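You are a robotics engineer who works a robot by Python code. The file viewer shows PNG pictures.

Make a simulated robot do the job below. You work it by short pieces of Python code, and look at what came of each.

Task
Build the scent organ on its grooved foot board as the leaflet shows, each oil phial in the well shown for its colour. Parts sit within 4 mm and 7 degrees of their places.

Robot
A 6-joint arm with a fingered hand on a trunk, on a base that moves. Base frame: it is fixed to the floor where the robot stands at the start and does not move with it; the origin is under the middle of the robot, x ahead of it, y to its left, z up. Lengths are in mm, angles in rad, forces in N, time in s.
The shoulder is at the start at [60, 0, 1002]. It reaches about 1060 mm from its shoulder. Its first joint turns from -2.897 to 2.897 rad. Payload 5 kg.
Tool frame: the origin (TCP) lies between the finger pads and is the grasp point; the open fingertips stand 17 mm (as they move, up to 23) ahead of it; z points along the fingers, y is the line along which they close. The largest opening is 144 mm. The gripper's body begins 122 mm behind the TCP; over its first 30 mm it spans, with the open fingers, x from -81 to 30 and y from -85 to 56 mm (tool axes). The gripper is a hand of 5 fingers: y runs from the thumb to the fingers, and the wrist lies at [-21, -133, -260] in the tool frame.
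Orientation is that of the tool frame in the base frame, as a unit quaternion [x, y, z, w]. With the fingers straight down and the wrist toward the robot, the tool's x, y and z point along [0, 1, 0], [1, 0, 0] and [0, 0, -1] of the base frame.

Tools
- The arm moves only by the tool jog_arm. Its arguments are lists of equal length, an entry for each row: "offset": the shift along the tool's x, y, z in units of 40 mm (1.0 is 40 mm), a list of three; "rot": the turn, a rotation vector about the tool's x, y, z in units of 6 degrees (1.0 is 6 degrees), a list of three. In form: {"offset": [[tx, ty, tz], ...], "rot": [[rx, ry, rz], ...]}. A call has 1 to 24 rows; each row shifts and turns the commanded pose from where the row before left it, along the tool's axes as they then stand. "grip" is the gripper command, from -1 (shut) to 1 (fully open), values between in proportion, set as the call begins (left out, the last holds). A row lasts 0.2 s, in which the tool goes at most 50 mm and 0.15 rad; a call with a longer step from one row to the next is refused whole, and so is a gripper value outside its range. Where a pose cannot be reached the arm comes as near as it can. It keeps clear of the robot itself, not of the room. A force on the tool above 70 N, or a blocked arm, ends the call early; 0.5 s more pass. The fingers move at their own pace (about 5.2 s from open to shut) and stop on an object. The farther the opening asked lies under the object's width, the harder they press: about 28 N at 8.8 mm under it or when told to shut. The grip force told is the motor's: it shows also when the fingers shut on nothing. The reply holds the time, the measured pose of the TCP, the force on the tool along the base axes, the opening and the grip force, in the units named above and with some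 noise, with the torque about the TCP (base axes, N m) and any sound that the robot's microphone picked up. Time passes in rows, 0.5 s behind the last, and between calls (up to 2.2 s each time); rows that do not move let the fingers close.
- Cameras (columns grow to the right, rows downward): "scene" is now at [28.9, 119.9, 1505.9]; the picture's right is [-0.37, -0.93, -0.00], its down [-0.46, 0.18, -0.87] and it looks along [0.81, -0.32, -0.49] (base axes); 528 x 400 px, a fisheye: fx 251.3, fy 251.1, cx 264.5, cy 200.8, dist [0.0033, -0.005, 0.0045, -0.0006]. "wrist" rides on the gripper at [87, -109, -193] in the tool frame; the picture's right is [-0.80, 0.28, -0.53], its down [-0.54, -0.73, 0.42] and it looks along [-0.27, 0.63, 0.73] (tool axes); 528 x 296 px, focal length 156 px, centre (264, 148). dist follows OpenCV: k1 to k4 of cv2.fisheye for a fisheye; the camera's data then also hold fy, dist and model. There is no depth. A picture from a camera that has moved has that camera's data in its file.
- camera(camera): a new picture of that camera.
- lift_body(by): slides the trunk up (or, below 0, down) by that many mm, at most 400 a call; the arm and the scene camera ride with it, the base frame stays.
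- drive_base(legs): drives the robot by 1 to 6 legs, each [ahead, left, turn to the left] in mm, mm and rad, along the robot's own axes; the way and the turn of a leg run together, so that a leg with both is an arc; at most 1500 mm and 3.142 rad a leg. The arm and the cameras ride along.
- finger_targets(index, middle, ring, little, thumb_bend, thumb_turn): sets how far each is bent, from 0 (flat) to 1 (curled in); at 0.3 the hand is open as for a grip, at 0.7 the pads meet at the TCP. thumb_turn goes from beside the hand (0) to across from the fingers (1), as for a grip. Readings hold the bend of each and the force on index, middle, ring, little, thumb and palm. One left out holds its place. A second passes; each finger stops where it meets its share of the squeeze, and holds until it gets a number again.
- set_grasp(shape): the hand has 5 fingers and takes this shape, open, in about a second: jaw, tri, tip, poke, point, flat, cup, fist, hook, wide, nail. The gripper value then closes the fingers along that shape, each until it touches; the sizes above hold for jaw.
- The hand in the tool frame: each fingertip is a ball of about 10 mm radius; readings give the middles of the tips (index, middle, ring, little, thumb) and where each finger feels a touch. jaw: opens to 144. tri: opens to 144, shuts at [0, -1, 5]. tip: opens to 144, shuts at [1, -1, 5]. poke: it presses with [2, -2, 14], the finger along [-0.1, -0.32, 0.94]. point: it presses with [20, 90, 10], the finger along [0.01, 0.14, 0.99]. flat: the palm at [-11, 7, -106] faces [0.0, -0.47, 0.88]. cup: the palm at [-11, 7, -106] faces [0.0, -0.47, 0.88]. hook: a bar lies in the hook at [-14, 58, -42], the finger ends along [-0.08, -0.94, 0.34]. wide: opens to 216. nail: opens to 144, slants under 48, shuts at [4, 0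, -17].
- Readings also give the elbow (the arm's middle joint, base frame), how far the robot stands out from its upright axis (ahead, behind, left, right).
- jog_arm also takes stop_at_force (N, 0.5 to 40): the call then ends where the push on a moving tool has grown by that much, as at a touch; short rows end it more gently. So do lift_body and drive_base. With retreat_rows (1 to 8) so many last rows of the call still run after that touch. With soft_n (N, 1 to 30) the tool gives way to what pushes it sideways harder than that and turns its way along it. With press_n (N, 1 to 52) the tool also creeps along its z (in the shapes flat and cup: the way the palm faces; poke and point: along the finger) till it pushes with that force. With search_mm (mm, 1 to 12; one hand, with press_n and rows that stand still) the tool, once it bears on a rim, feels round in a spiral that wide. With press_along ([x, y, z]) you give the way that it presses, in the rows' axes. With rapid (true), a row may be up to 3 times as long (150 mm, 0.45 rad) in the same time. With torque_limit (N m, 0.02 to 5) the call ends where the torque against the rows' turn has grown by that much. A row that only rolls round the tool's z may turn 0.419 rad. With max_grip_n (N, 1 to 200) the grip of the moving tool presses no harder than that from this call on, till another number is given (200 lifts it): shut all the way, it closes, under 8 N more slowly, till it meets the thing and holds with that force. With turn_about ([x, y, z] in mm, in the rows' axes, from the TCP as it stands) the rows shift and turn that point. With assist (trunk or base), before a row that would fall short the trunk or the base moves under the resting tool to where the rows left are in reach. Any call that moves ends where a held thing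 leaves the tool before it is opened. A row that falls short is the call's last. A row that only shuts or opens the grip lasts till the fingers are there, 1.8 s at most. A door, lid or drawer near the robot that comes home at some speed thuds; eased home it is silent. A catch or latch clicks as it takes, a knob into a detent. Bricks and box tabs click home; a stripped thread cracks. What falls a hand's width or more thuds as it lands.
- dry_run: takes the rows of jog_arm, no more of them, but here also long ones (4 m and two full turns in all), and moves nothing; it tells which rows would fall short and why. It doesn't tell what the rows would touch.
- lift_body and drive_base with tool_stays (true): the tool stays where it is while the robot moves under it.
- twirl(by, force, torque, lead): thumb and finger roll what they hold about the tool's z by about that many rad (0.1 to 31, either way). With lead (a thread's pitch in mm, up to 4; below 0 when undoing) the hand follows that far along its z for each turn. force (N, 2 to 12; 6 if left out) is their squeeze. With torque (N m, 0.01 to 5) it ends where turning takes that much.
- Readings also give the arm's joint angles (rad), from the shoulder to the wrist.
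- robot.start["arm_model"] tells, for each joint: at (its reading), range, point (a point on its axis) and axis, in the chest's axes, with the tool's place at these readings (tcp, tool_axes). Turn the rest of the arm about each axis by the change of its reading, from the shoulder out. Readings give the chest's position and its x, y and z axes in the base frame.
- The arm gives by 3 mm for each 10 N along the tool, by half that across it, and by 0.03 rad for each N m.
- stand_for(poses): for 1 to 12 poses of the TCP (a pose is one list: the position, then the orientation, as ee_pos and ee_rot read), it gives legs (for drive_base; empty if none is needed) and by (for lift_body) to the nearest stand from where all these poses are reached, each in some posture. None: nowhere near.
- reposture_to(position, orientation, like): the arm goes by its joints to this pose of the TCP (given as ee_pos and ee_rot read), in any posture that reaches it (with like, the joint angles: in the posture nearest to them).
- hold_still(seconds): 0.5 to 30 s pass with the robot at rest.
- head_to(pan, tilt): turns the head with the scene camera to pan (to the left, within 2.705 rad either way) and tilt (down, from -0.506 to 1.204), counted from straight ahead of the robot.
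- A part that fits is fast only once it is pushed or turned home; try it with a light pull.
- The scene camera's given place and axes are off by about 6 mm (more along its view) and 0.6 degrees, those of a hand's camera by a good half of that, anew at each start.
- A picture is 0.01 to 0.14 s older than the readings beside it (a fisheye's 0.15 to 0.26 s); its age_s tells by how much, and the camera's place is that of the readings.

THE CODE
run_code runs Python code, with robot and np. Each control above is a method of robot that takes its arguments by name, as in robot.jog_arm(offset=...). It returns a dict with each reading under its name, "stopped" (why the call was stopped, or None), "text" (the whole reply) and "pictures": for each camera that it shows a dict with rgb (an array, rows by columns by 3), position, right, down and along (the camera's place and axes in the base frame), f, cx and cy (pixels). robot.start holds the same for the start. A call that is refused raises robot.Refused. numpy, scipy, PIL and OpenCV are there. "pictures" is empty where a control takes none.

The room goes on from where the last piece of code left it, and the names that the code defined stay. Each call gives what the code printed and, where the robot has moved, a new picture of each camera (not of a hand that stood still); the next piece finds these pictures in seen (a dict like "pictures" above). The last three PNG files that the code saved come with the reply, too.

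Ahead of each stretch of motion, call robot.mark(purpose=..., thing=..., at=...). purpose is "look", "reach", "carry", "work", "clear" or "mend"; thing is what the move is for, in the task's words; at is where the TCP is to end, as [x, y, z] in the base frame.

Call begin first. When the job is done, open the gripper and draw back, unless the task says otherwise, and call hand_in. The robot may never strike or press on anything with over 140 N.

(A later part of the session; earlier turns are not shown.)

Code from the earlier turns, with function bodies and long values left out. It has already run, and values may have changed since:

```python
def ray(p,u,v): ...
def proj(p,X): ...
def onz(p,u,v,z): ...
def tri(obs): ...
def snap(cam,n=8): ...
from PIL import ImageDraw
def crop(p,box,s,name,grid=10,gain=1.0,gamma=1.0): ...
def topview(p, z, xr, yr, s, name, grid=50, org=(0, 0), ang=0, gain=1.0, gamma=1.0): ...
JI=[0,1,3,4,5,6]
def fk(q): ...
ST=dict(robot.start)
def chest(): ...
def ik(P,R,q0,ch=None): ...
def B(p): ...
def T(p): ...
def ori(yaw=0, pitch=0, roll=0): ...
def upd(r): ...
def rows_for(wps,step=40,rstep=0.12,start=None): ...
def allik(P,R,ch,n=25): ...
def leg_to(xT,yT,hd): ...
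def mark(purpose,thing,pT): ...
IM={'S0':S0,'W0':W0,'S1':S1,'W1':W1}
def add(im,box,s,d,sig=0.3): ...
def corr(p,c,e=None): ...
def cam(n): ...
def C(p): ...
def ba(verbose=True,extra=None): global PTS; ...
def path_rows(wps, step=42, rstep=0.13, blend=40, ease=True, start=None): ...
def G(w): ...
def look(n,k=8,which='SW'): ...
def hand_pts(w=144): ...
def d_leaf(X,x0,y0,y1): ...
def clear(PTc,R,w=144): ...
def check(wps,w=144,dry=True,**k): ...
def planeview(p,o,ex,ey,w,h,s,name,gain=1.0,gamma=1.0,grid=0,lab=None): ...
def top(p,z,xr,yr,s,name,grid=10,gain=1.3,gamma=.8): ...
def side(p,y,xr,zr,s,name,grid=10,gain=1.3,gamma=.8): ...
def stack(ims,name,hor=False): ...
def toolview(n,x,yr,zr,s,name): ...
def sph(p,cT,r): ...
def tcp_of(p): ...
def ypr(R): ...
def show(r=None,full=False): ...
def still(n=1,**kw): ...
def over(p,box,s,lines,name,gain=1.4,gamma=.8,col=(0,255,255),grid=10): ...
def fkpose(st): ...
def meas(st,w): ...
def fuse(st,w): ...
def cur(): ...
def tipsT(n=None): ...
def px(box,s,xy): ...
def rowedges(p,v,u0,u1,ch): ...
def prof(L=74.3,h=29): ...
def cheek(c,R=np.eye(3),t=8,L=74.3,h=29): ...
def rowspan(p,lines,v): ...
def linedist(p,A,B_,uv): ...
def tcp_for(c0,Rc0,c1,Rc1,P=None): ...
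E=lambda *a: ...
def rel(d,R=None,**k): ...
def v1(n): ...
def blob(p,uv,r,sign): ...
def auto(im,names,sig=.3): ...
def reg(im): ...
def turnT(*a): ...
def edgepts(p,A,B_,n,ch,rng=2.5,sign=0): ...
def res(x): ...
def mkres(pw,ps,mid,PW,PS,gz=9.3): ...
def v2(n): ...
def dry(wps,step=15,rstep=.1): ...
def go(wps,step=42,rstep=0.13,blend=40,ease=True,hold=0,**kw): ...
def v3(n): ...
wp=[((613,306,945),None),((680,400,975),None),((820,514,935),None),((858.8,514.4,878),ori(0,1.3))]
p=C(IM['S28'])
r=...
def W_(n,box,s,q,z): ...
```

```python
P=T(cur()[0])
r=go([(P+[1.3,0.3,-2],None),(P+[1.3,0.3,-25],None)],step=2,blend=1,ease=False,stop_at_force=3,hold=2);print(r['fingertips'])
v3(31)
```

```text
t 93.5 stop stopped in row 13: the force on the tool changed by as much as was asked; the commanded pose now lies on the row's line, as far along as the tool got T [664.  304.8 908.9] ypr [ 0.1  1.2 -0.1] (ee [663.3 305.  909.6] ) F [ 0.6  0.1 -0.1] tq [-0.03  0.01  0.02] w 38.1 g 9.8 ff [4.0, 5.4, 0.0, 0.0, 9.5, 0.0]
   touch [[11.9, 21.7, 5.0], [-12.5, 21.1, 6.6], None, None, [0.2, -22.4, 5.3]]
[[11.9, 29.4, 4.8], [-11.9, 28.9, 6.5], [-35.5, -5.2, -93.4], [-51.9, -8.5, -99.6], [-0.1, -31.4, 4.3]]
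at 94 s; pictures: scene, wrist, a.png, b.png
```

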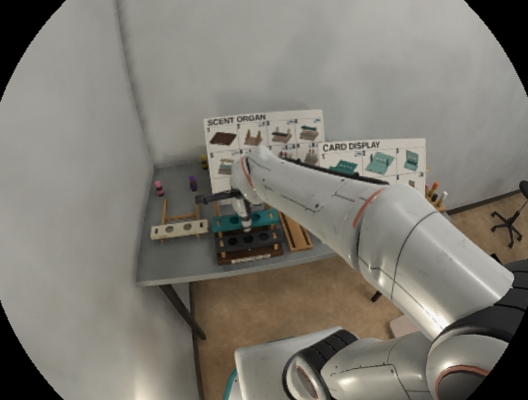

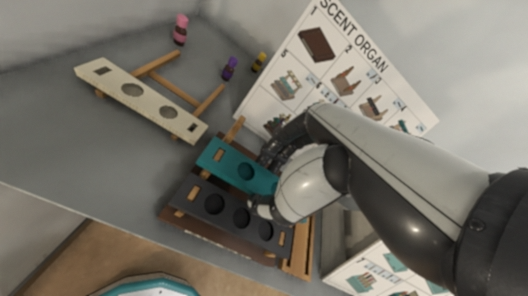

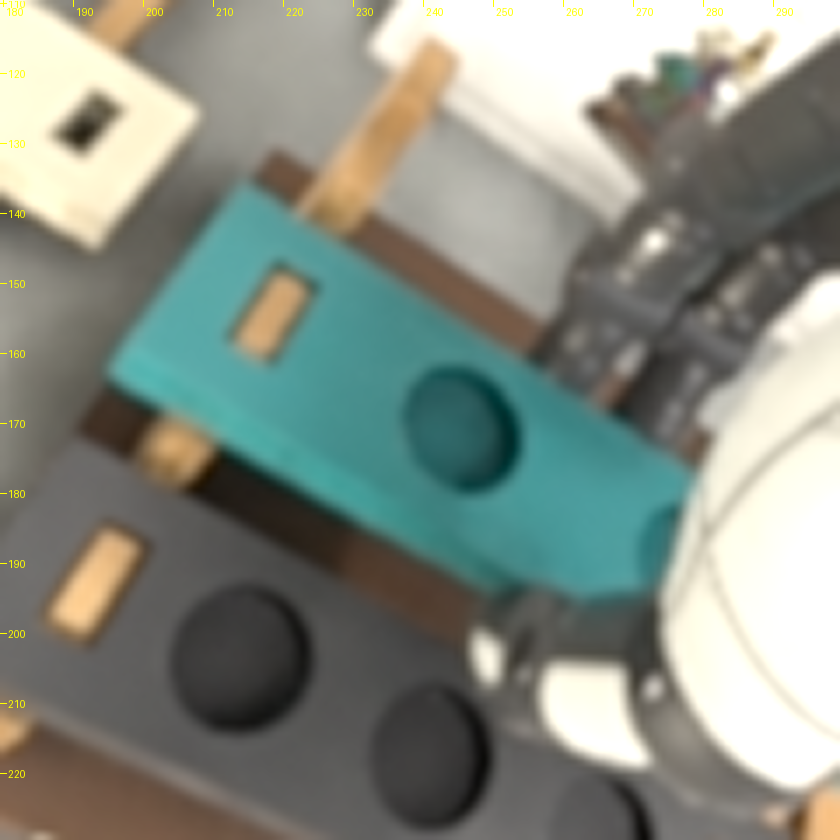

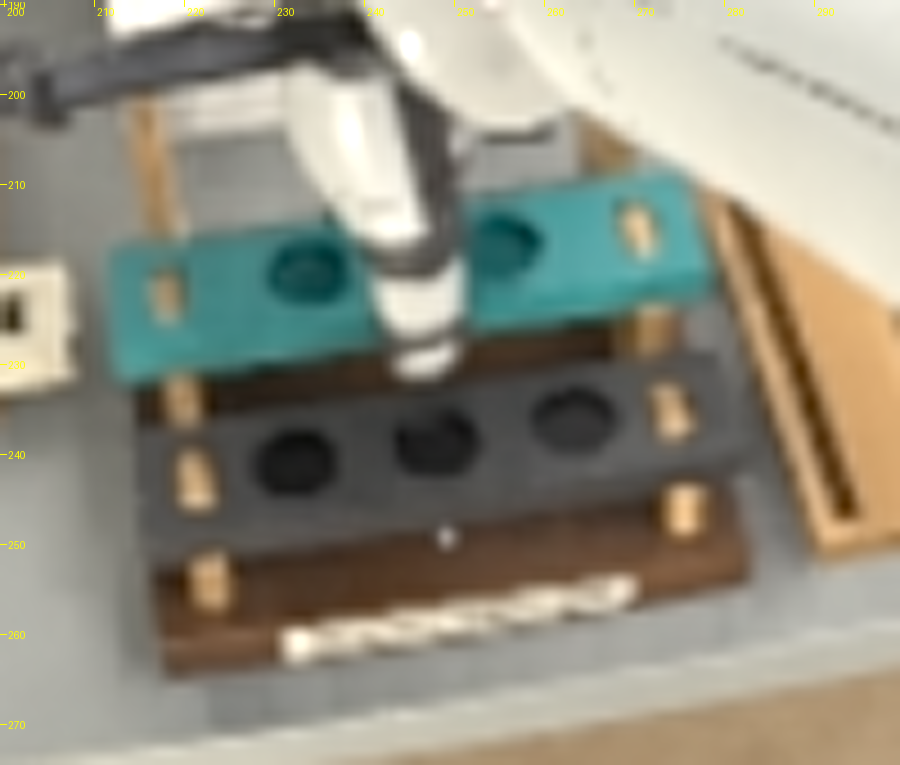

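```python
mark('clear','teal shelf',[664,305,965])
r=still(1,grip=G(54))
mark('reach','cream shelf',[722,514,847])
r=go([((664,306,975),None),((700,470,975),None),((721.6,514,915),None),((721.6,514,874),ori(0,1.3))],blend=35)
look(32,10)
p=C(IM['W32']);print([T(onz(p,*blob(p,proj(p,B(q))[0],rr,-1),847)) for q,rr in[((722,589,847),8.5),((722,544,847),11)]])
r=go([((721.8,514,870),ori(0,1.3)),((721.8,514,846.5),ori(0,1.3))],step=5,blend=3,ease=False,stop_at_force=2.5)
if not r['stopped']:
    r=still(3,grip=-1,max_grip_n=10); Pg=T(cur()[0]); look(33,8,'W')
    if min(r['finger forces'][0],r['finger forces'][1])>1.5:
        mark('carry','cream shelf onto the top step',[713,304.5,939])
        r=go([(Pg+[0,0,125],None),((713,335,972),None),((712.8,304.5,958),ori(0,1.3))],step=35,blend=30);print(r['fingertips'])
        look(34,16)
        stack([crop(IM[n],(180,110,300,230),5,'/tmp/t.bmp',gain=1.1,gamma=1) for n in('W33','W34')],'a.png',True)
        crop(IM['S34'],(200,170,300,265),9,'b.png',gain=1.3,gamma=.9)
        zt=T(cur()[0])[2]-.8
        stack([top(C(IM['W34']),zt,(675,750),(260,410),6,None,gain=1.1),top(C(IM['W34']),908,(625,700),(260,410),6,None,gain=1.4)],'c.png')
```

```text
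t 95.0 stop  T [663.4 304.5 908.7] ypr [ 0.1  1.3 -0.1] (ee [663.6 304.9 909. ] ) F [ 0.  0. -0.] tq [-0.01 -0.   -0.02] w 53.5 g 0.1 ff [0.1, 0.1, 0.0, 0.0, 0.0, 0.1]
t 98.2 stop  T [721.3 513.3 875.8] ypr [ 0.   1.4 -0.1] (ee [721.1 512.9 875.8] ) F [ 0.1 -0.1 -1. ] tq [0.01 0.   0.04] w 54.0 g 0.1 ff [0.1, 0.1, 0.0, 0.1, 0.0, 0.1]
[array([719.084, 588.584, 847.   ]), array([718.275, 543.   , 847.   ])]
t 99.9 stop  T [722.4 514.5 843.9] ypr [ 0.1  1.2 -0.1] (ee [721.8 514.2 843.6] ) F [0.8 0.4 0.4] tq [0.02 0.   0.  ] w 54.0 g 0.0 ff [0.0, 0.0, 0.0, 0.0, 0.0, 0.1]
t 101.8 stop  T [722.  514.3 843.6] ypr [ 0.1  1.3 -0.1] (ee [722.  514.1 843.3] ) F [-0.  0.  0.] tq [-0.02  0.05  0.02] w 39.9 g 9.8 ff [4.5, 4.2, 0.0, 0.0, 8.7, 0.1]
   touch [[11.8, 22.0, 5.4], [-12.2, 21.5, 4.8], None, None, [0.0, -23.6, 4.5]]
t 104.6 stop  T [711.1 303.4 958. ] ypr [0.  1.3 0.1] (ee [711.2 303.5 958.4] ) F [ 0.3 -0.3  0.1] tq [-0.01  0.02  0.  ] w 40.1 g 9.5 ff [4.5, 4.2, 0.1, 0.1, 8.7, 0.0]
   touch [[11.7, 21.9, 4.4], [-12.7, 20.6, 4.6], None, None, [0.5, -23.4, 3.1]]
[[12.1, 29.5, 5.7], [-11.9, 28.7, 4.5], [-35.3, -6.3, -92.6], [-53.1, -6.9, -99.7], [-0.6, -30.7, 4.3]]
at 105 s; pictures: scene, wrist, a.png, b.png, c.png
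```

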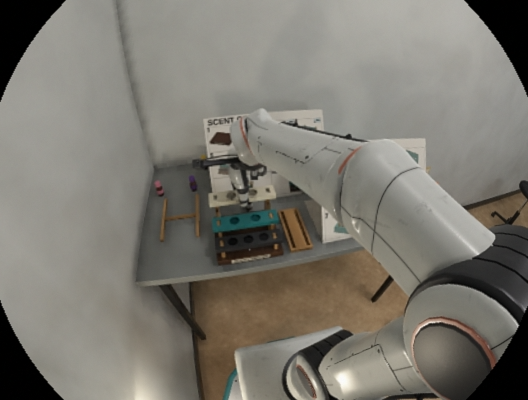

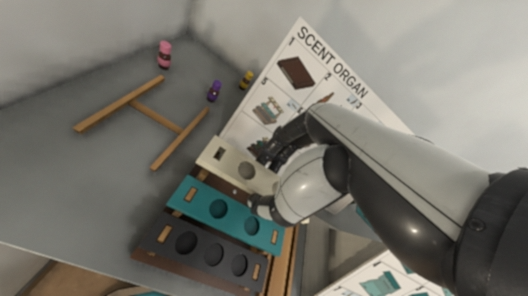

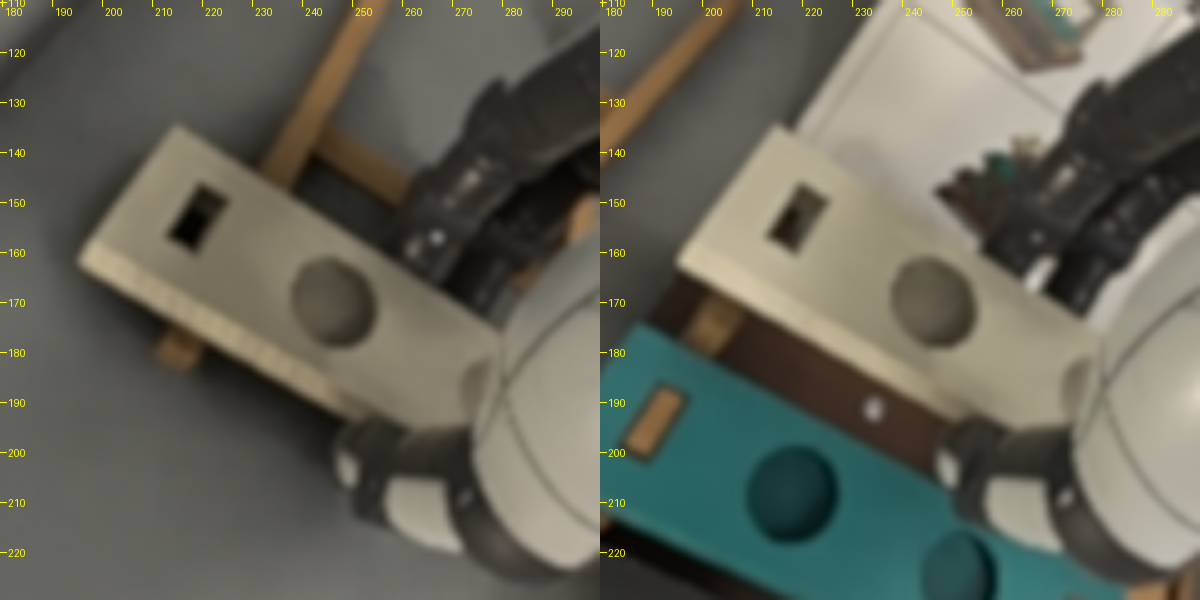

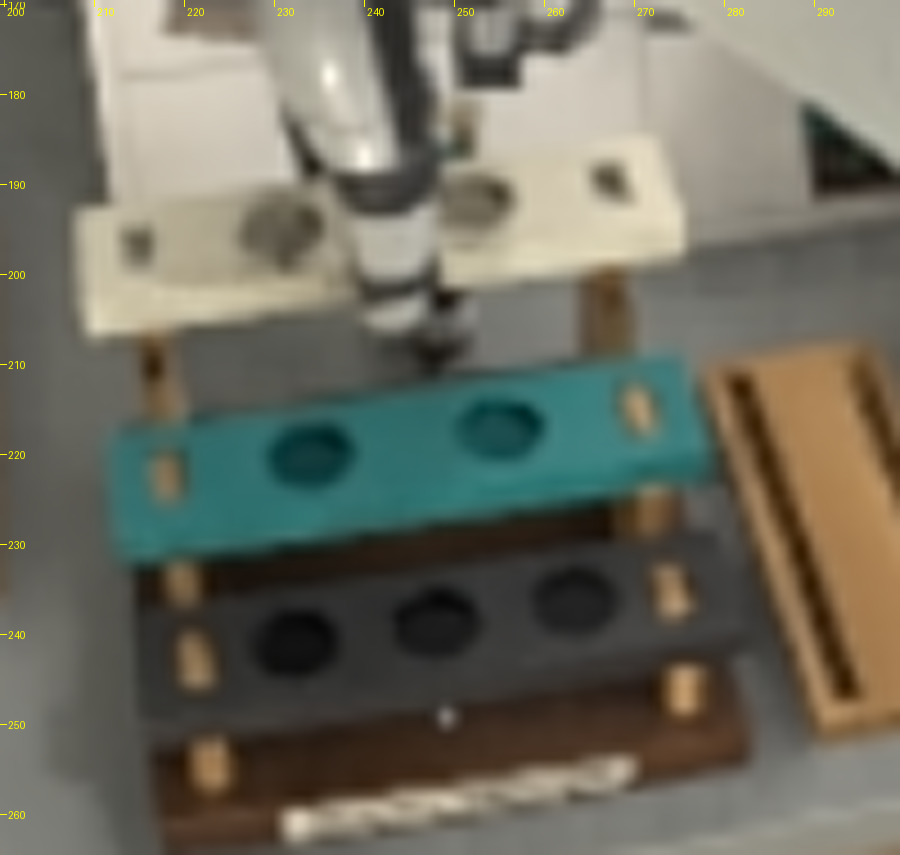

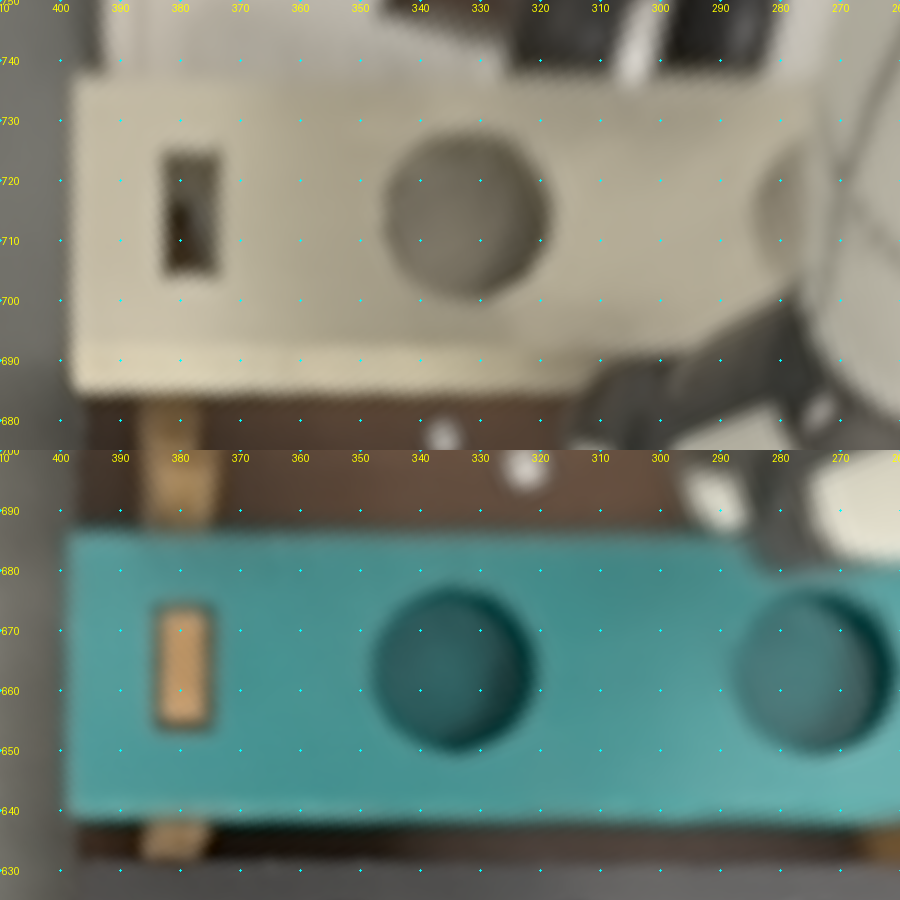

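```python
P=T(cur()[0])
r=go([(P+[1.2,0.9,-2],None),(P+[1.2,0.9,-27],None)],step=2,blend=1,ease=False,stop_at_force=3,hold=2);print(r['fingertips'])
look(35,12)
crop(IM['W35'],(140,110,310,296),6,'a.png',gain=1.3,gamma=.9)
crop(IM['S35'],(200,170,300,265),9,'b.png',gain=1.3,gamma=.9)
```

```text
t 107.9 stop stopped in row 14: the force on the tool changed by as much as was asked; the commanded pose now lies on the row's line, as far along as the tool got T [714.6 304.2 936.4] ypr [-0.1  1.3  0.4] (ee [714.2 304.1 935.8] ) F [-0.8 -0.   0.1] tq [ 0.01  0.   -0.04] w 39.2 g 9.9 ff [4.5, 4.4, 0.1, 0.1, 9.2, 0.0]
   touch [[11.8, 21.0, 4.9], [-12.6, 21.1, 4.8], None, None, [-1.0, -22.8, 4.2]]
[[12.1, 29.5, 5.7], [-11.9, 28.7, 4.5], [-35.3, -6.3, -92.6], [-53.1, -6.9, -99.7], [-0.7, -31.2, 4.1]]
at 108 s; pictures: scene, wrist, a.png, b.png
```

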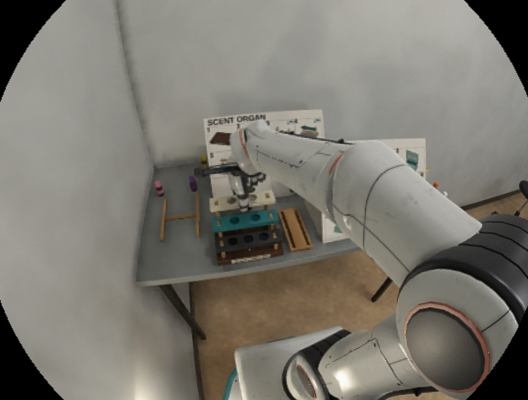

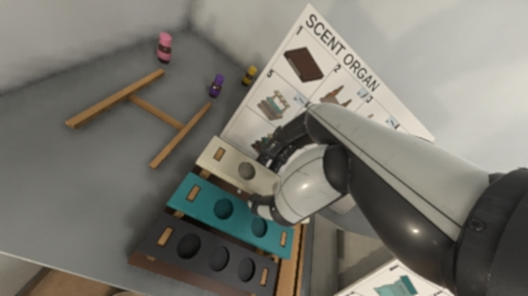

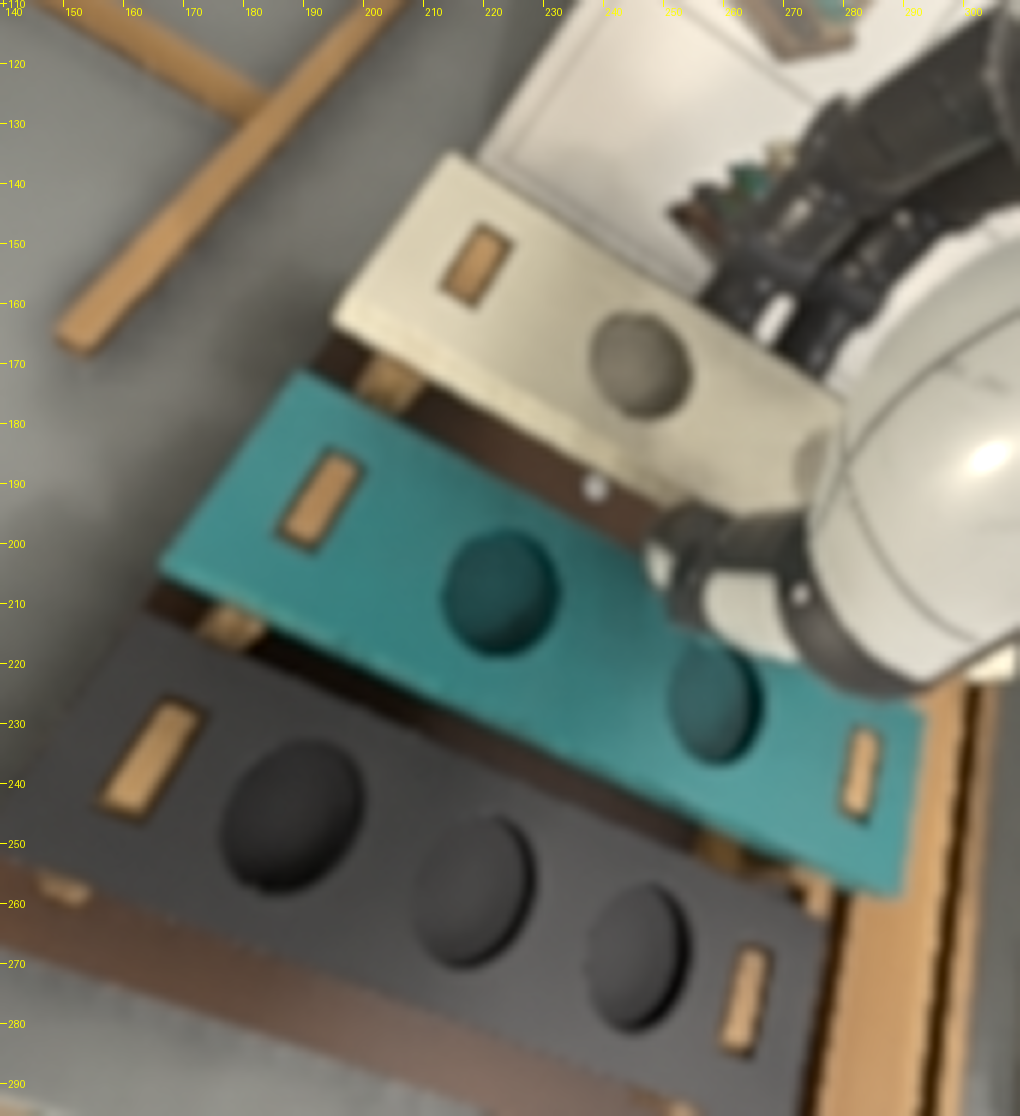

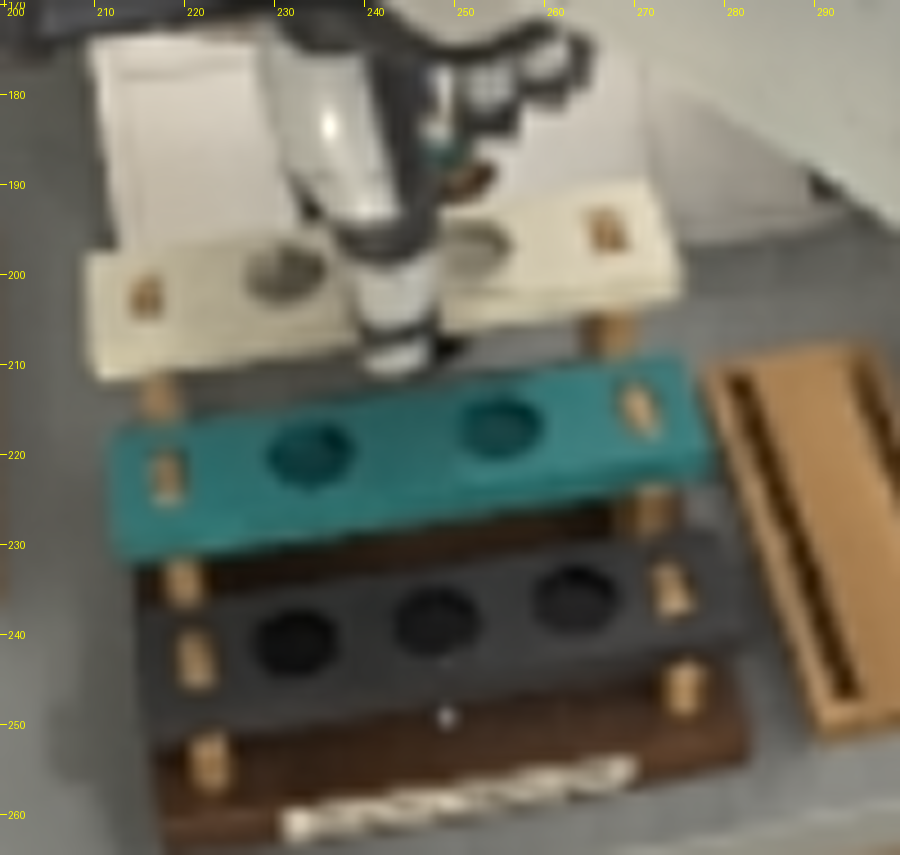

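```python
def toolview(n,ax,val,ar,zr,s,name=None,gain=1.3):
    p=C(IM[n]); st=IM[n]['st']; P,R=fuse(st,IM['W'+n[1:]])
    o=T(P+R@([val,ar[0],zr[0]] if ax=='x' else [ar[0],val,zr[0]]))
    im=planeview(p,o,T(R[:,1 if ax=='x' else 0]),T(R[:,2]),ar[1]-ar[0],zr[1]-zr[0],s,None,gain,.8); d=ImageDraw.Draw(im)
    for z in range(zr[0],zr[1],20):
        d.text((2,(z-zr[0])*s-5),str(z),fill=(255,0,0))
        for y in range(ar[0],ar[1],20): u,v=(y-ar[0])*s,(z-zr[0])*s; d.ellipse([u-1,v-1,u+1,v+1],fill=(0,255,255))
    for y in range(ar[0],ar[1],20): d.text(((y-ar[0])*s-8,2),str(y),fill=(255,0,0))
    if name: im.save(name)
    return im
stack([toolview('S2','x',0,(-120,100),(-160,40),3),toolview('S15','x',0,(-120,100),(-160,40),3)],'a.png',True)
stack([toolview('S21','y',15,(-100,60),(-140,40),3),toolview('S35','y',15,(-100,60),(-140,40),3),toolview('S28','y',-109,(-20,140),(-280,-100),3)],'b.png',True)
def phview(n,c,s=6):
    p=C(IM[n]); v=np.array(c)-T(p['position'])[:2]; v/=np.linalg.norm(v); e=np.array([v[1],-v[0],0])
    im=planeview(p,np.r_[c,900]-25*e,e,(0,0,-1),50,90,s,None,1.6,.8); d=ImageDraw.Draw(im)
    for z in range(820,900,10):
        d.text((2,(900-z)*s-5),str(z),fill=(255,255,0))
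        for y in(-20,-10,0,10,20): u,w=(y+25)*s,(900-z)*s; d.ellipse([u-1,w-1,u+1,w+1],fill=(0,255,255))
    return im
stack([phview('W22',PTS['white'][:2]),phview('W9',PTS['white'][:2]),phview('W29',PTS['pink'][:2]),phview('W35',PTS['pink'][:2])],'c.png',True)
print('left wall floor',[T(onz(cam('W0'),*q,0)).round() for q in[(0,160),(60,139),(150,104)]],T(onz(cam('S1'),218,390,0)))
```

```text
left wall floor [array([171., 666.,   0.]), array([378., 654.,   0.]), array([910., 652.,   0.])] [302.38  651.555   0.   ]
at 108 s; pictures: a.png, b.png, c.png
```

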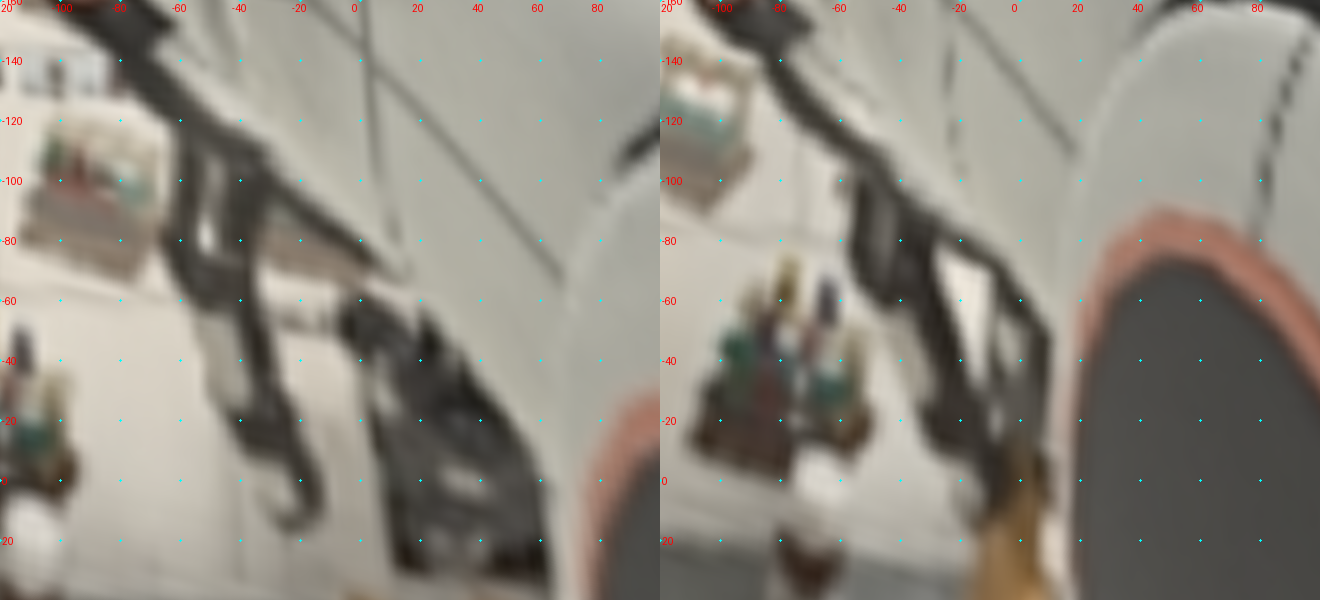

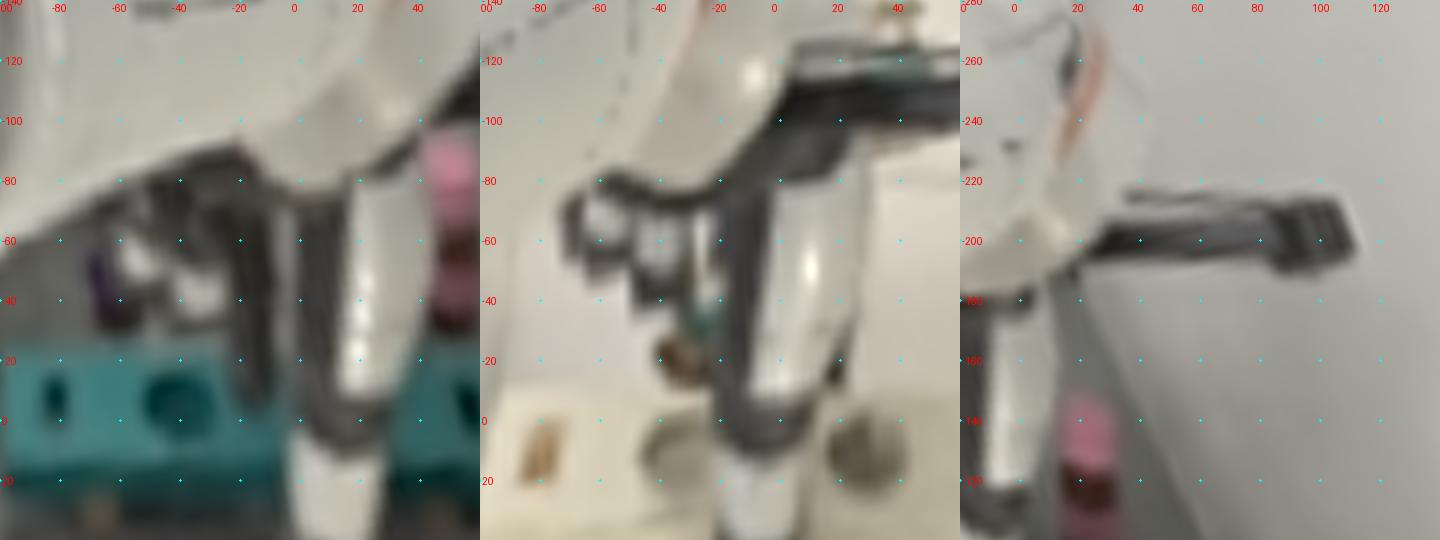

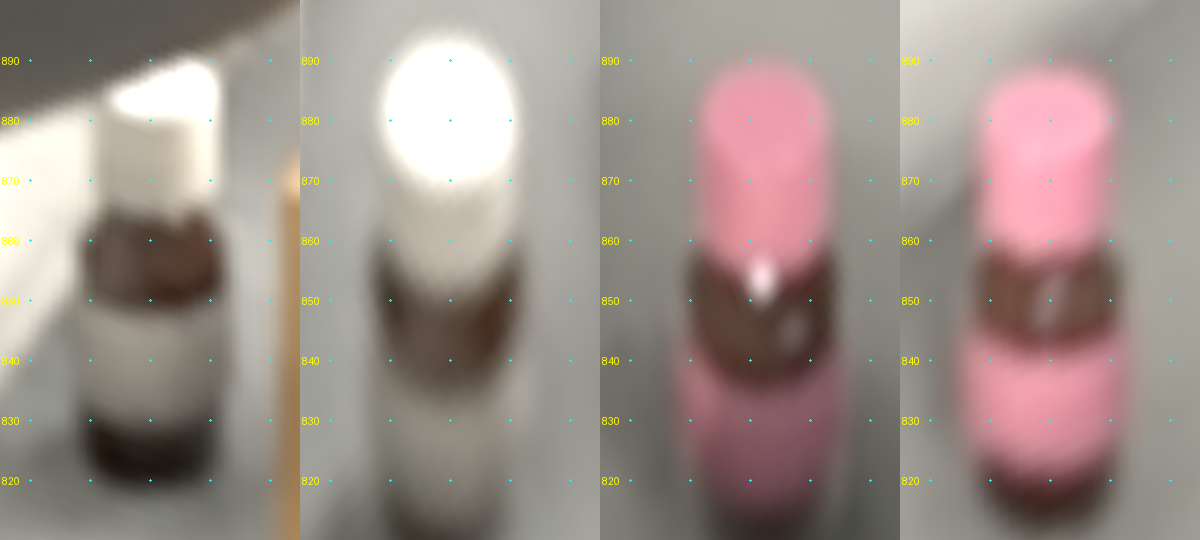

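```python
def chain(pts,n=3):
    pts=np.array(pts,float); return np.vstack([pts[i]+(pts[i+1]-pts[i])*t for i in range(len(pts)-1) for t in np.arange(n)/n]+[pts[-1]])
SHAPE='tri'
def hand_pts(w=30):
    h=w/2
    H=[chain([(0,-h-11,4,9.5),(0,-h*.85-24,-17,12),(1,-h*.65-34,-45,12),(4,-h*.45-44,-78,17),(8,-48,-112,19)])]
    if SHAPE=='tri':
        H+=[chain([(12.5,h+10,6,8),(13,h*.8+30,-8,10),(14,h*.45+50,-40,11),(14,46,-88,13)]),chain([(-12.5,h+10,6,8),(-11,h*.8+33,-6,10),(-10,h*.45+56,-36,11),(-9,47,-85,13)])]
    else:
        H+=[chain([(1,h+10,6,8),(4,h*.8+28,-10,10),(8,h*.45+47,-41,11),(14,46,-88,13)]),chain([(-9,47,-85,13),(-12,27,-44,11),(-12,0,-56,10)])]
    H+=[chain([(-32,45,-88,13),(-38,25,-47,11),(-37,-2,-62,10)]),chain([(-58,40,-90,14),(-62,20,-55,11),(-57,-6,-70,10)])]
    for x in(-58,-25,8): H.append(chain([(x,28,-108,24),(x,-10,-130,24),(x*.8-5,-45,-155,24)],2))
    H+=[chain([(-21,-70,-180,42),(-21,-100,-215,48),(-21,-133,-260,58)],2),chain([(30,-110,-200,12),(60,-110,-200,12),(97,-113,-200,17)],2)]
    return np.vstack(H)
def d_box(X,lo,hi): return np.linalg.norm(np.maximum(np.maximum(np.array(lo)-X,X-np.array(hi)),0),axis=1)
def d_cyl(X,c,r,z0,z1): return np.hypot(np.maximum(np.linalg.norm(X[:,:2]-c,axis=1)-r,0),np.maximum(np.maximum(z0-X[:,2],X[:,2]-z1),0))
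def d_fin(X,x0,y):
    # triangle (x0,826),(x0+185,826),(x0+115,1030)
    n=np.array([204,70.]);n/=np.linalg.norm(n); e=np.maximum(np.maximum((X[:,[0,2]]-[x0+185,826])@n,X[:,2]-1030),(X[:,[0,2]]-[x0,826])@[-.872,.49])
    return np.hypot(np.maximum(e,0),X[:,1]-y)-2
PH={'white':(791,277.1,823),'purple':(928.1,466.1,823),'pink':(930.9,599.3,823),'yellow':(1056,422,823),'blue':(1054,-126,823)}
WALLX=1100
def clear(PTc,R,w=30,skip=(),extra=None):
    H=hand_pts(w); X=np.array(PTc)+T(H[:,:3]@R.T); r=H[:,3]
    if extra is not None: X=np.vstack([X,extra[:,:3]]); r=np.r_[r,extra[:,3]]
    m=lambda d:(d-r).min()
    o=dict(card=m(d_leaf(X,592,-338,81)),scent=min(m(d_leaf(X,823,-27,395)),m(d_fin(X,823,325)),m(d_fin(X,823,45))),wall=m(655-X[:,1]),back=m(WALLX-X[:,0]),
      organ=min(m(d_box(X,(591+50*i,210,823),(637+50*i,398,879+30*i))) for i in range(3)))
    o['ph']=min([m(d_cyl(X,np.array(c[:2]),11,c[2],c[2]+59)) for n,c in PH.items() if n not in skip])
    return {k:int(round(v)) for k,v in o.items()}
def grasp_tcp(c,R,zc=50):
    # TCP for the cap's axis point (zc over the phial's foot) at tool [0,2.5,5]
    return np.array([c[0],c[1],c[2]+zc])-T(R@[0,2.5,5])
def scan(name,c,yaws,rolls=(0,),pitches=(1.5,),w=28,lifts=(0,30,60),top=12):
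    out=[]
    for y in yaws:
        for ro in rolls:
            for pi in pitches:
                R=ori(y,pi,ro); cs=[clear(grasp_tcp(c,R)+[0,0,dz],R,w,(name,)) for dz in lifts]
                d={k:min(x[k] for x in cs) for k in cs[0]}; out.append((min(d.values()),y,pi,ro,{k:v for k,v in d.items() if v<40}))
    out.sort(key=lambda o:-(min(o[0],25)-.4*abs(o[3])-.5*abs(o[2]-1.5)))
    for o in out[:top]: print(name,o)
scan('white',PH['white'],range(-90,91,10),(-10,-5,0,5,10),(-4,1.5,7))
scan('pink',PH['pink'],range(-20,91,5),(-15,-10,-5,0,5,10,15),(1.5,7),top=6)
print(T(ori(0,0,10)[:,2]))
```

```text
white (21, 90, 1.5, -5, {'card': 24, 'scent': 21, 'organ': 23})
white (20, 90, -4, -5, {'scent': 20, 'organ': 22})
white (15, 80, 1.5, -5, {'card': 15, 'scent': 19, 'organ': 20})
white (13, 90, 1.5, 0, {'card': 39, 'scent': 13, 'organ': 28})
white (17, 80, -4, -5, {'scent': 17, 'organ': 23})
white (12, 70, 1.5, 0, {'card': 13, 'scent': 12, 'organ': 18})
white (12, 80, 1.5, 0, {'card': 22, 'scent': 12, 'organ': 26})
white (16, 70, -4, -5, {'scent': 16, 'organ': 16})
white (14, 90, 7, 0, {'card': 22, 'scent': 14, 'organ': 28})
white (13, 90, -4, 0, {'scent': 13, 'organ': 28})
white (10, 60, 1.5, 0, {'card': 16, 'scent': 14, 'organ': 10})
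white (12, 70, 1.5, -5, {'card': 17, 'scent': 19, 'organ': 12})
pink (27, 15, 1.5, 15, {'wall': 27})
pink (24, 20, 1.5, 15, {'wall': 24})
pink (21, 20, 1.5, 10, {'wall': 21})
pink (27, 15, 7, 15, {'wall': 27})
pink (23, 20, 7, 10, {'wall': 23})
pink (25, 20, 7, 15, {'wall': 25})
[ 0.     0.174 -0.985]
at 108 s; pictures: none, as the robot has not moved
```

```python
scan('white',PH['white'],range(-70,41,10),(-10,-5,0,5,10),(-10,-4,1.5,7),top=5)
def arm_spheres(pts):
    Q=T(pts); return np.vstack([chain([np.r_[Q[3],65],np.r_[Q[4],55],np.r_[Q[5],55]],5)])
def check(wps,w=30,dry=True,skip=(),every=1,**k):
    off,rot,poses=path_rows(wps,**k); q=np.array(ST['joint angles'])
    for i,(P,R) in enumerate(poses):
        q,e,pts=ik(P,R,q)
        c=clear(T(P),R,w,skip,arm_spheres(pts))
        if i%every==0 or i==len(poses)-1: print(T(P).round(),q[JI].round(2),round(e,1),'elb',T(pts[3]).round(),'wr',T(pts[5]).round(),*['%s %d'%kv for kv in c.items() if kv[1]<45])
    if dry: print(len(off),robot.dry_run(offset=off[:24],rot=rot[:24])['text'].split('\n')[0])
Rw=ori(88,1.5,-4); Pw=grasp_tcp(PH['white'],Rw,51);print(Pw)
wp=[((714,304,985),None),((760,300,1000),ori(45,1.5)),(Pw+[0,0,100],Rw),(Pw,Rw)]
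check(wp,skip=('white',))
for y in(-60,-45,-30,0,30,45,60,90):
    q,e,pts=ik(B([612,260,925]),ori(y),ST['joint angles']);print(y,q.round(2),e,T(pts[3]).round())
```

```text
white (12, -50, 1.5, -10, {'scent': 13, 'organ': 12})
white (8, -40, -4, 0, {'scent': 10, 'organ': 8})
white (9, -40, 1.5, -10, {'scent': 10, 'organ': 9})
white (9, -50, -4, -5, {'scent': 12, 'organ': 9})
white (9, -40, -4, -5, {'scent': 9, 'organ': 11})
[790.56  274.484 878.921]
[714. 304. 957.] [-0.2  -0.22  2.13 -0.39  0.68  0.17] 0.0 elb [ 183.  202. 1311.] wr [ 575.  281. 1214.] organ 4
[716. 304. 984.] [-0.18 -0.23  2.07 -0.34  0.75  0.04] 0.0 elb [ 179.  202. 1311.] wr [ 578.  276. 1241.] organ 31
[723. 303. 988.] [-0.13 -0.21  2.04 -0.15  0.75 -0.24] 0.0 elb [ 186.  205. 1312.] wr [ 589.  258. 1245.] organ 35
[731. 303. 990.] [-0.08 -0.18  2.    0.01  0.78 -0.52] 0.0 elb [ 198.  208. 1313.] wr [ 603.  242. 1247.] organ 37
[738. 302. 993.] [-0.04 -0.14  1.96  0.14  0.83 -0.78] 0.0 elb [ 212.  209. 1313.] wr [ 619.  226. 1250.] organ 40
[745. 301. 995.] [-0.   -0.09  1.91  0.23  0.91 -1.02] 0.0 elb [ 229.  210. 1314.] wr [ 636.  211. 1252.] organ 42
[753. 301. 998.] [ 0.03 -0.04  1.85  0.28  1.01 -1.22] 0.0 elb [ 248.  209. 1313.] wr [ 655.  198. 1254.] organ 44
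[759. 299. 999.] [ 0.05  0.02  1.78  0.31  1.11 -1.4 ] 0.0 elb [ 268.  207. 1311.] wr [ 675.  185. 1255.]
[765. 296. 997.] [ 0.08  0.07  1.73  0.32  1.2  -1.58] 0.0 elb [ 286.  205. 1308.] wr [ 693.  173. 1253.]
[770. 292. 993.] [ 0.1   0.12  1.67  0.32  1.3  -1.74] 0.0 elb [ 304.  202. 1304.] wr [ 711.  162. 1249.] organ 44
[775. 287. 990.] [ 0.11  0.18  1.61  0.3   1.4  -1.9 ] 0.0 elb [ 324.  198. 1299.] wr [ 730.  152. 1246.] organ 44
[780. 283. 986.] [ 0.12  0.24  1.55  0.26  1.5  -2.05] 0.0 elb [ 343.  195. 1292.] wr [ 749.  145. 1243.]
[785. 279. 982.] [ 0.13  0.3   1.48  0.22  1.61 -2.19] 0.0 elb [ 362.  192. 1284.] wr [ 769.  139. 1239.]
[789. 276. 970.] [ 0.13  0.36  1.42  0.17  1.69 -2.33] 0.0 elb [ 381.  189. 1275.] wr [ 787.  135. 1228.] organ 40
[791. 274. 939.] [ 0.13  0.38  1.47  0.21  1.62 -2.35] 0.0 elb [ 387.  188. 1272.] wr [ 789.  134. 1197.] organ 32
[791. 274. 899.] [ 0.13  0.4   1.54  0.26  1.54 -2.38] 0.0 elb [ 395.  187. 1268.] wr [ 789.  134. 1157.] card 37 scent 29 organ 28
[791. 274. 879.] [ 0.13  0.42  1.56  0.28  1.49 -2.39] 0.0 elb [ 401.  186. 1265.] wr [ 789.  134. 1136.] card 25 scent 19 organ 26
17 every row is in reach
-60 [-0.47 -0.25  0.    2.23 -1.11  1.45  1.37] 4.0187724436567726e-13 [ 177.  187. 1310.]
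-45 [-0.43 -0.35  0.    2.31 -1.05  1.24  1.19] 1.8564878877909762e-13 [ 144.  174. 1303.]
-30 [-0.36 -0.44  0.    2.38 -0.92  1.02  0.95] 1.607047935980175e-12 [ 113.  169. 1294.]
0 [-0.11 -0.52  0.    2.43 -0.3   0.69  0.01] 2.336521601965267e-13 [  81.  194. 1284.]
30 [ 0.12 -0.42  0.    2.36  0.34  0.87 -1.2 ] 1.8968006262604643e-13 [ 113.  223. 1296.]
45 [ 0.19 -0.33  0.    2.29  0.4   1.06 -1.62] 1.1754419423414562e-12 [ 145.  224. 1305.]
60 [ 0.22 -0.23  0.    2.21  0.37  1.26 -1.94] 3.139549990638531e-13 [ 181.  219. 1311.]
90 [ 0.2  -0.03  0.    2.01  0.16  1.63 -2.46] 1.3119709578123585e-13 [ 249.  204. 1313.]
at 108 s; pictures: scene, wrist
```

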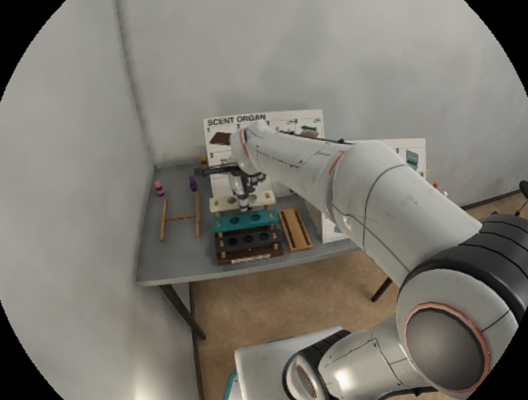

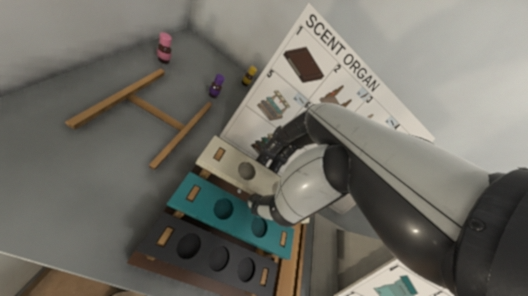

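```python
mark('clear','cream shelf',[716,304,985])
r=still(1,grip=G(54))
r=go([((715,304,985),None)],step=25)
mark('reach','white oil phial',[791,277,879])
r=upd(robot.set_grasp(shape='tip'));SHAPE='tip'
def grasp_tcp(c,R,zc=50): return np.array([c[0],c[1],c[2]+zc])-T(R@[0.5,-0.6,4.6])
Rw=ori(88,3,-4); Pw=grasp_tcp(PH['white'],Rw,50);print(Pw)
wp=[((760,300,995),ori(45,2)),(Pw+[0,0,100],Rw),(Pw+[0,0,32],Rw)]
check(wp,w=80,skip=('white',),every=3)
r=go(wp,grip=G(34),hold=2);print(r['fingertips'])
look(36,12)
def circ(c,r,z): t=np.linspace(0,2*np.pi,40); return np.c_[c[0]+r*np.cos(t),c[1]+r*np.sin(t),np.full(40,z)]
def phl(c): return [circ(c,10,c[2]+59),circ(c,12,c[2])]
over(C(IM['W36']),(190,110,330,250),7,phl(PH['white']),'a.png',col=(255,0,0))
crop(IM['S36'],(200,150,310,265),8,'b.png',gain=1.3,gamma=.9)
```

```text
t 109.4 stop  T [714.3 304.3 936.1] ypr [-0.   1.3  0.4] (ee [713.9 304.5 935.6] ) F [-0.1  0.1  0.3] tq [-0.01 -0.01 -0.01] w 53.2 g 0.0 ff [0.0, 0.0, 0.0, 0.0, 0.0, 0.0]
t 111.0 stop  T [716.6 304.3 983.4] ypr [-0.   1.4  0.3] (ee [716.8 304.5 982.7] ) F [ 0.4 -0.2  0.2] tq [ 0.03  0.03 -0.02] w 53.5 g 0.0 ff [0.0, 0.0, 0.0, 0.0, 0.1, 0.1]
[791.19  277.451 877.649]
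[720. 304. 984.] [-0.17 -0.23  2.06 -0.3   0.74 -0.01] 0.0 elb [ 182.  203. 1311.] wr [ 582.  273. 1241.] organ 36
[741. 302. 990.] [-0.03 -0.13  1.96  0.17  0.83 -0.84] 0.0 elb [ 216.  210. 1314.] wr [ 622.  222. 1246.] organ 36
[761. 299. 994.] [ 0.06  0.03  1.79  0.33  1.11 -1.45] 0.0 elb [ 271.  207. 1310.] wr [ 678.  181. 1249.] organ 39
[777. 288. 986.] [ 0.12  0.19  1.61  0.32  1.41 -1.95] 0.0 elb [ 328.  197. 1297.] wr [ 733.  148. 1239.] organ 36
[791. 278. 965.] [ 0.14  0.37  1.43  0.2   1.69 -2.35] 0.0 elb [ 384.  187. 1274.] wr [ 789.  131. 1219.]
[791. 277. 910.] [ 0.14  0.4   1.52  0.27  1.57 -2.39] 0.0 elb [ 394.  186. 1268.] wr [ 789.  131. 1163.] card 40 scent 34 organ 37
15 every row is in reach
t 118.3 stop  T [791.  277.  910.1] ypr [87.9  2.9 -3.9] (ee [790.9 276.4 909.8] ) F [-0.1  0.  -0.2] tq [ 0.02  0.05 -0.01] w 33.0 g 0.0 ff [0.2, 0.1, 0.0, 0.0, 0.0, 0.0]
[[-0.2, 27.1, 6.2], [-11.8, -4.7, -66.2], [-35.5, -9.9, -78.4], [-51.4, -12.4, -88.0], [0.5, -28.1, 4.0]]
at 118 s; pictures: scene, wrist, a.png, b.png
```

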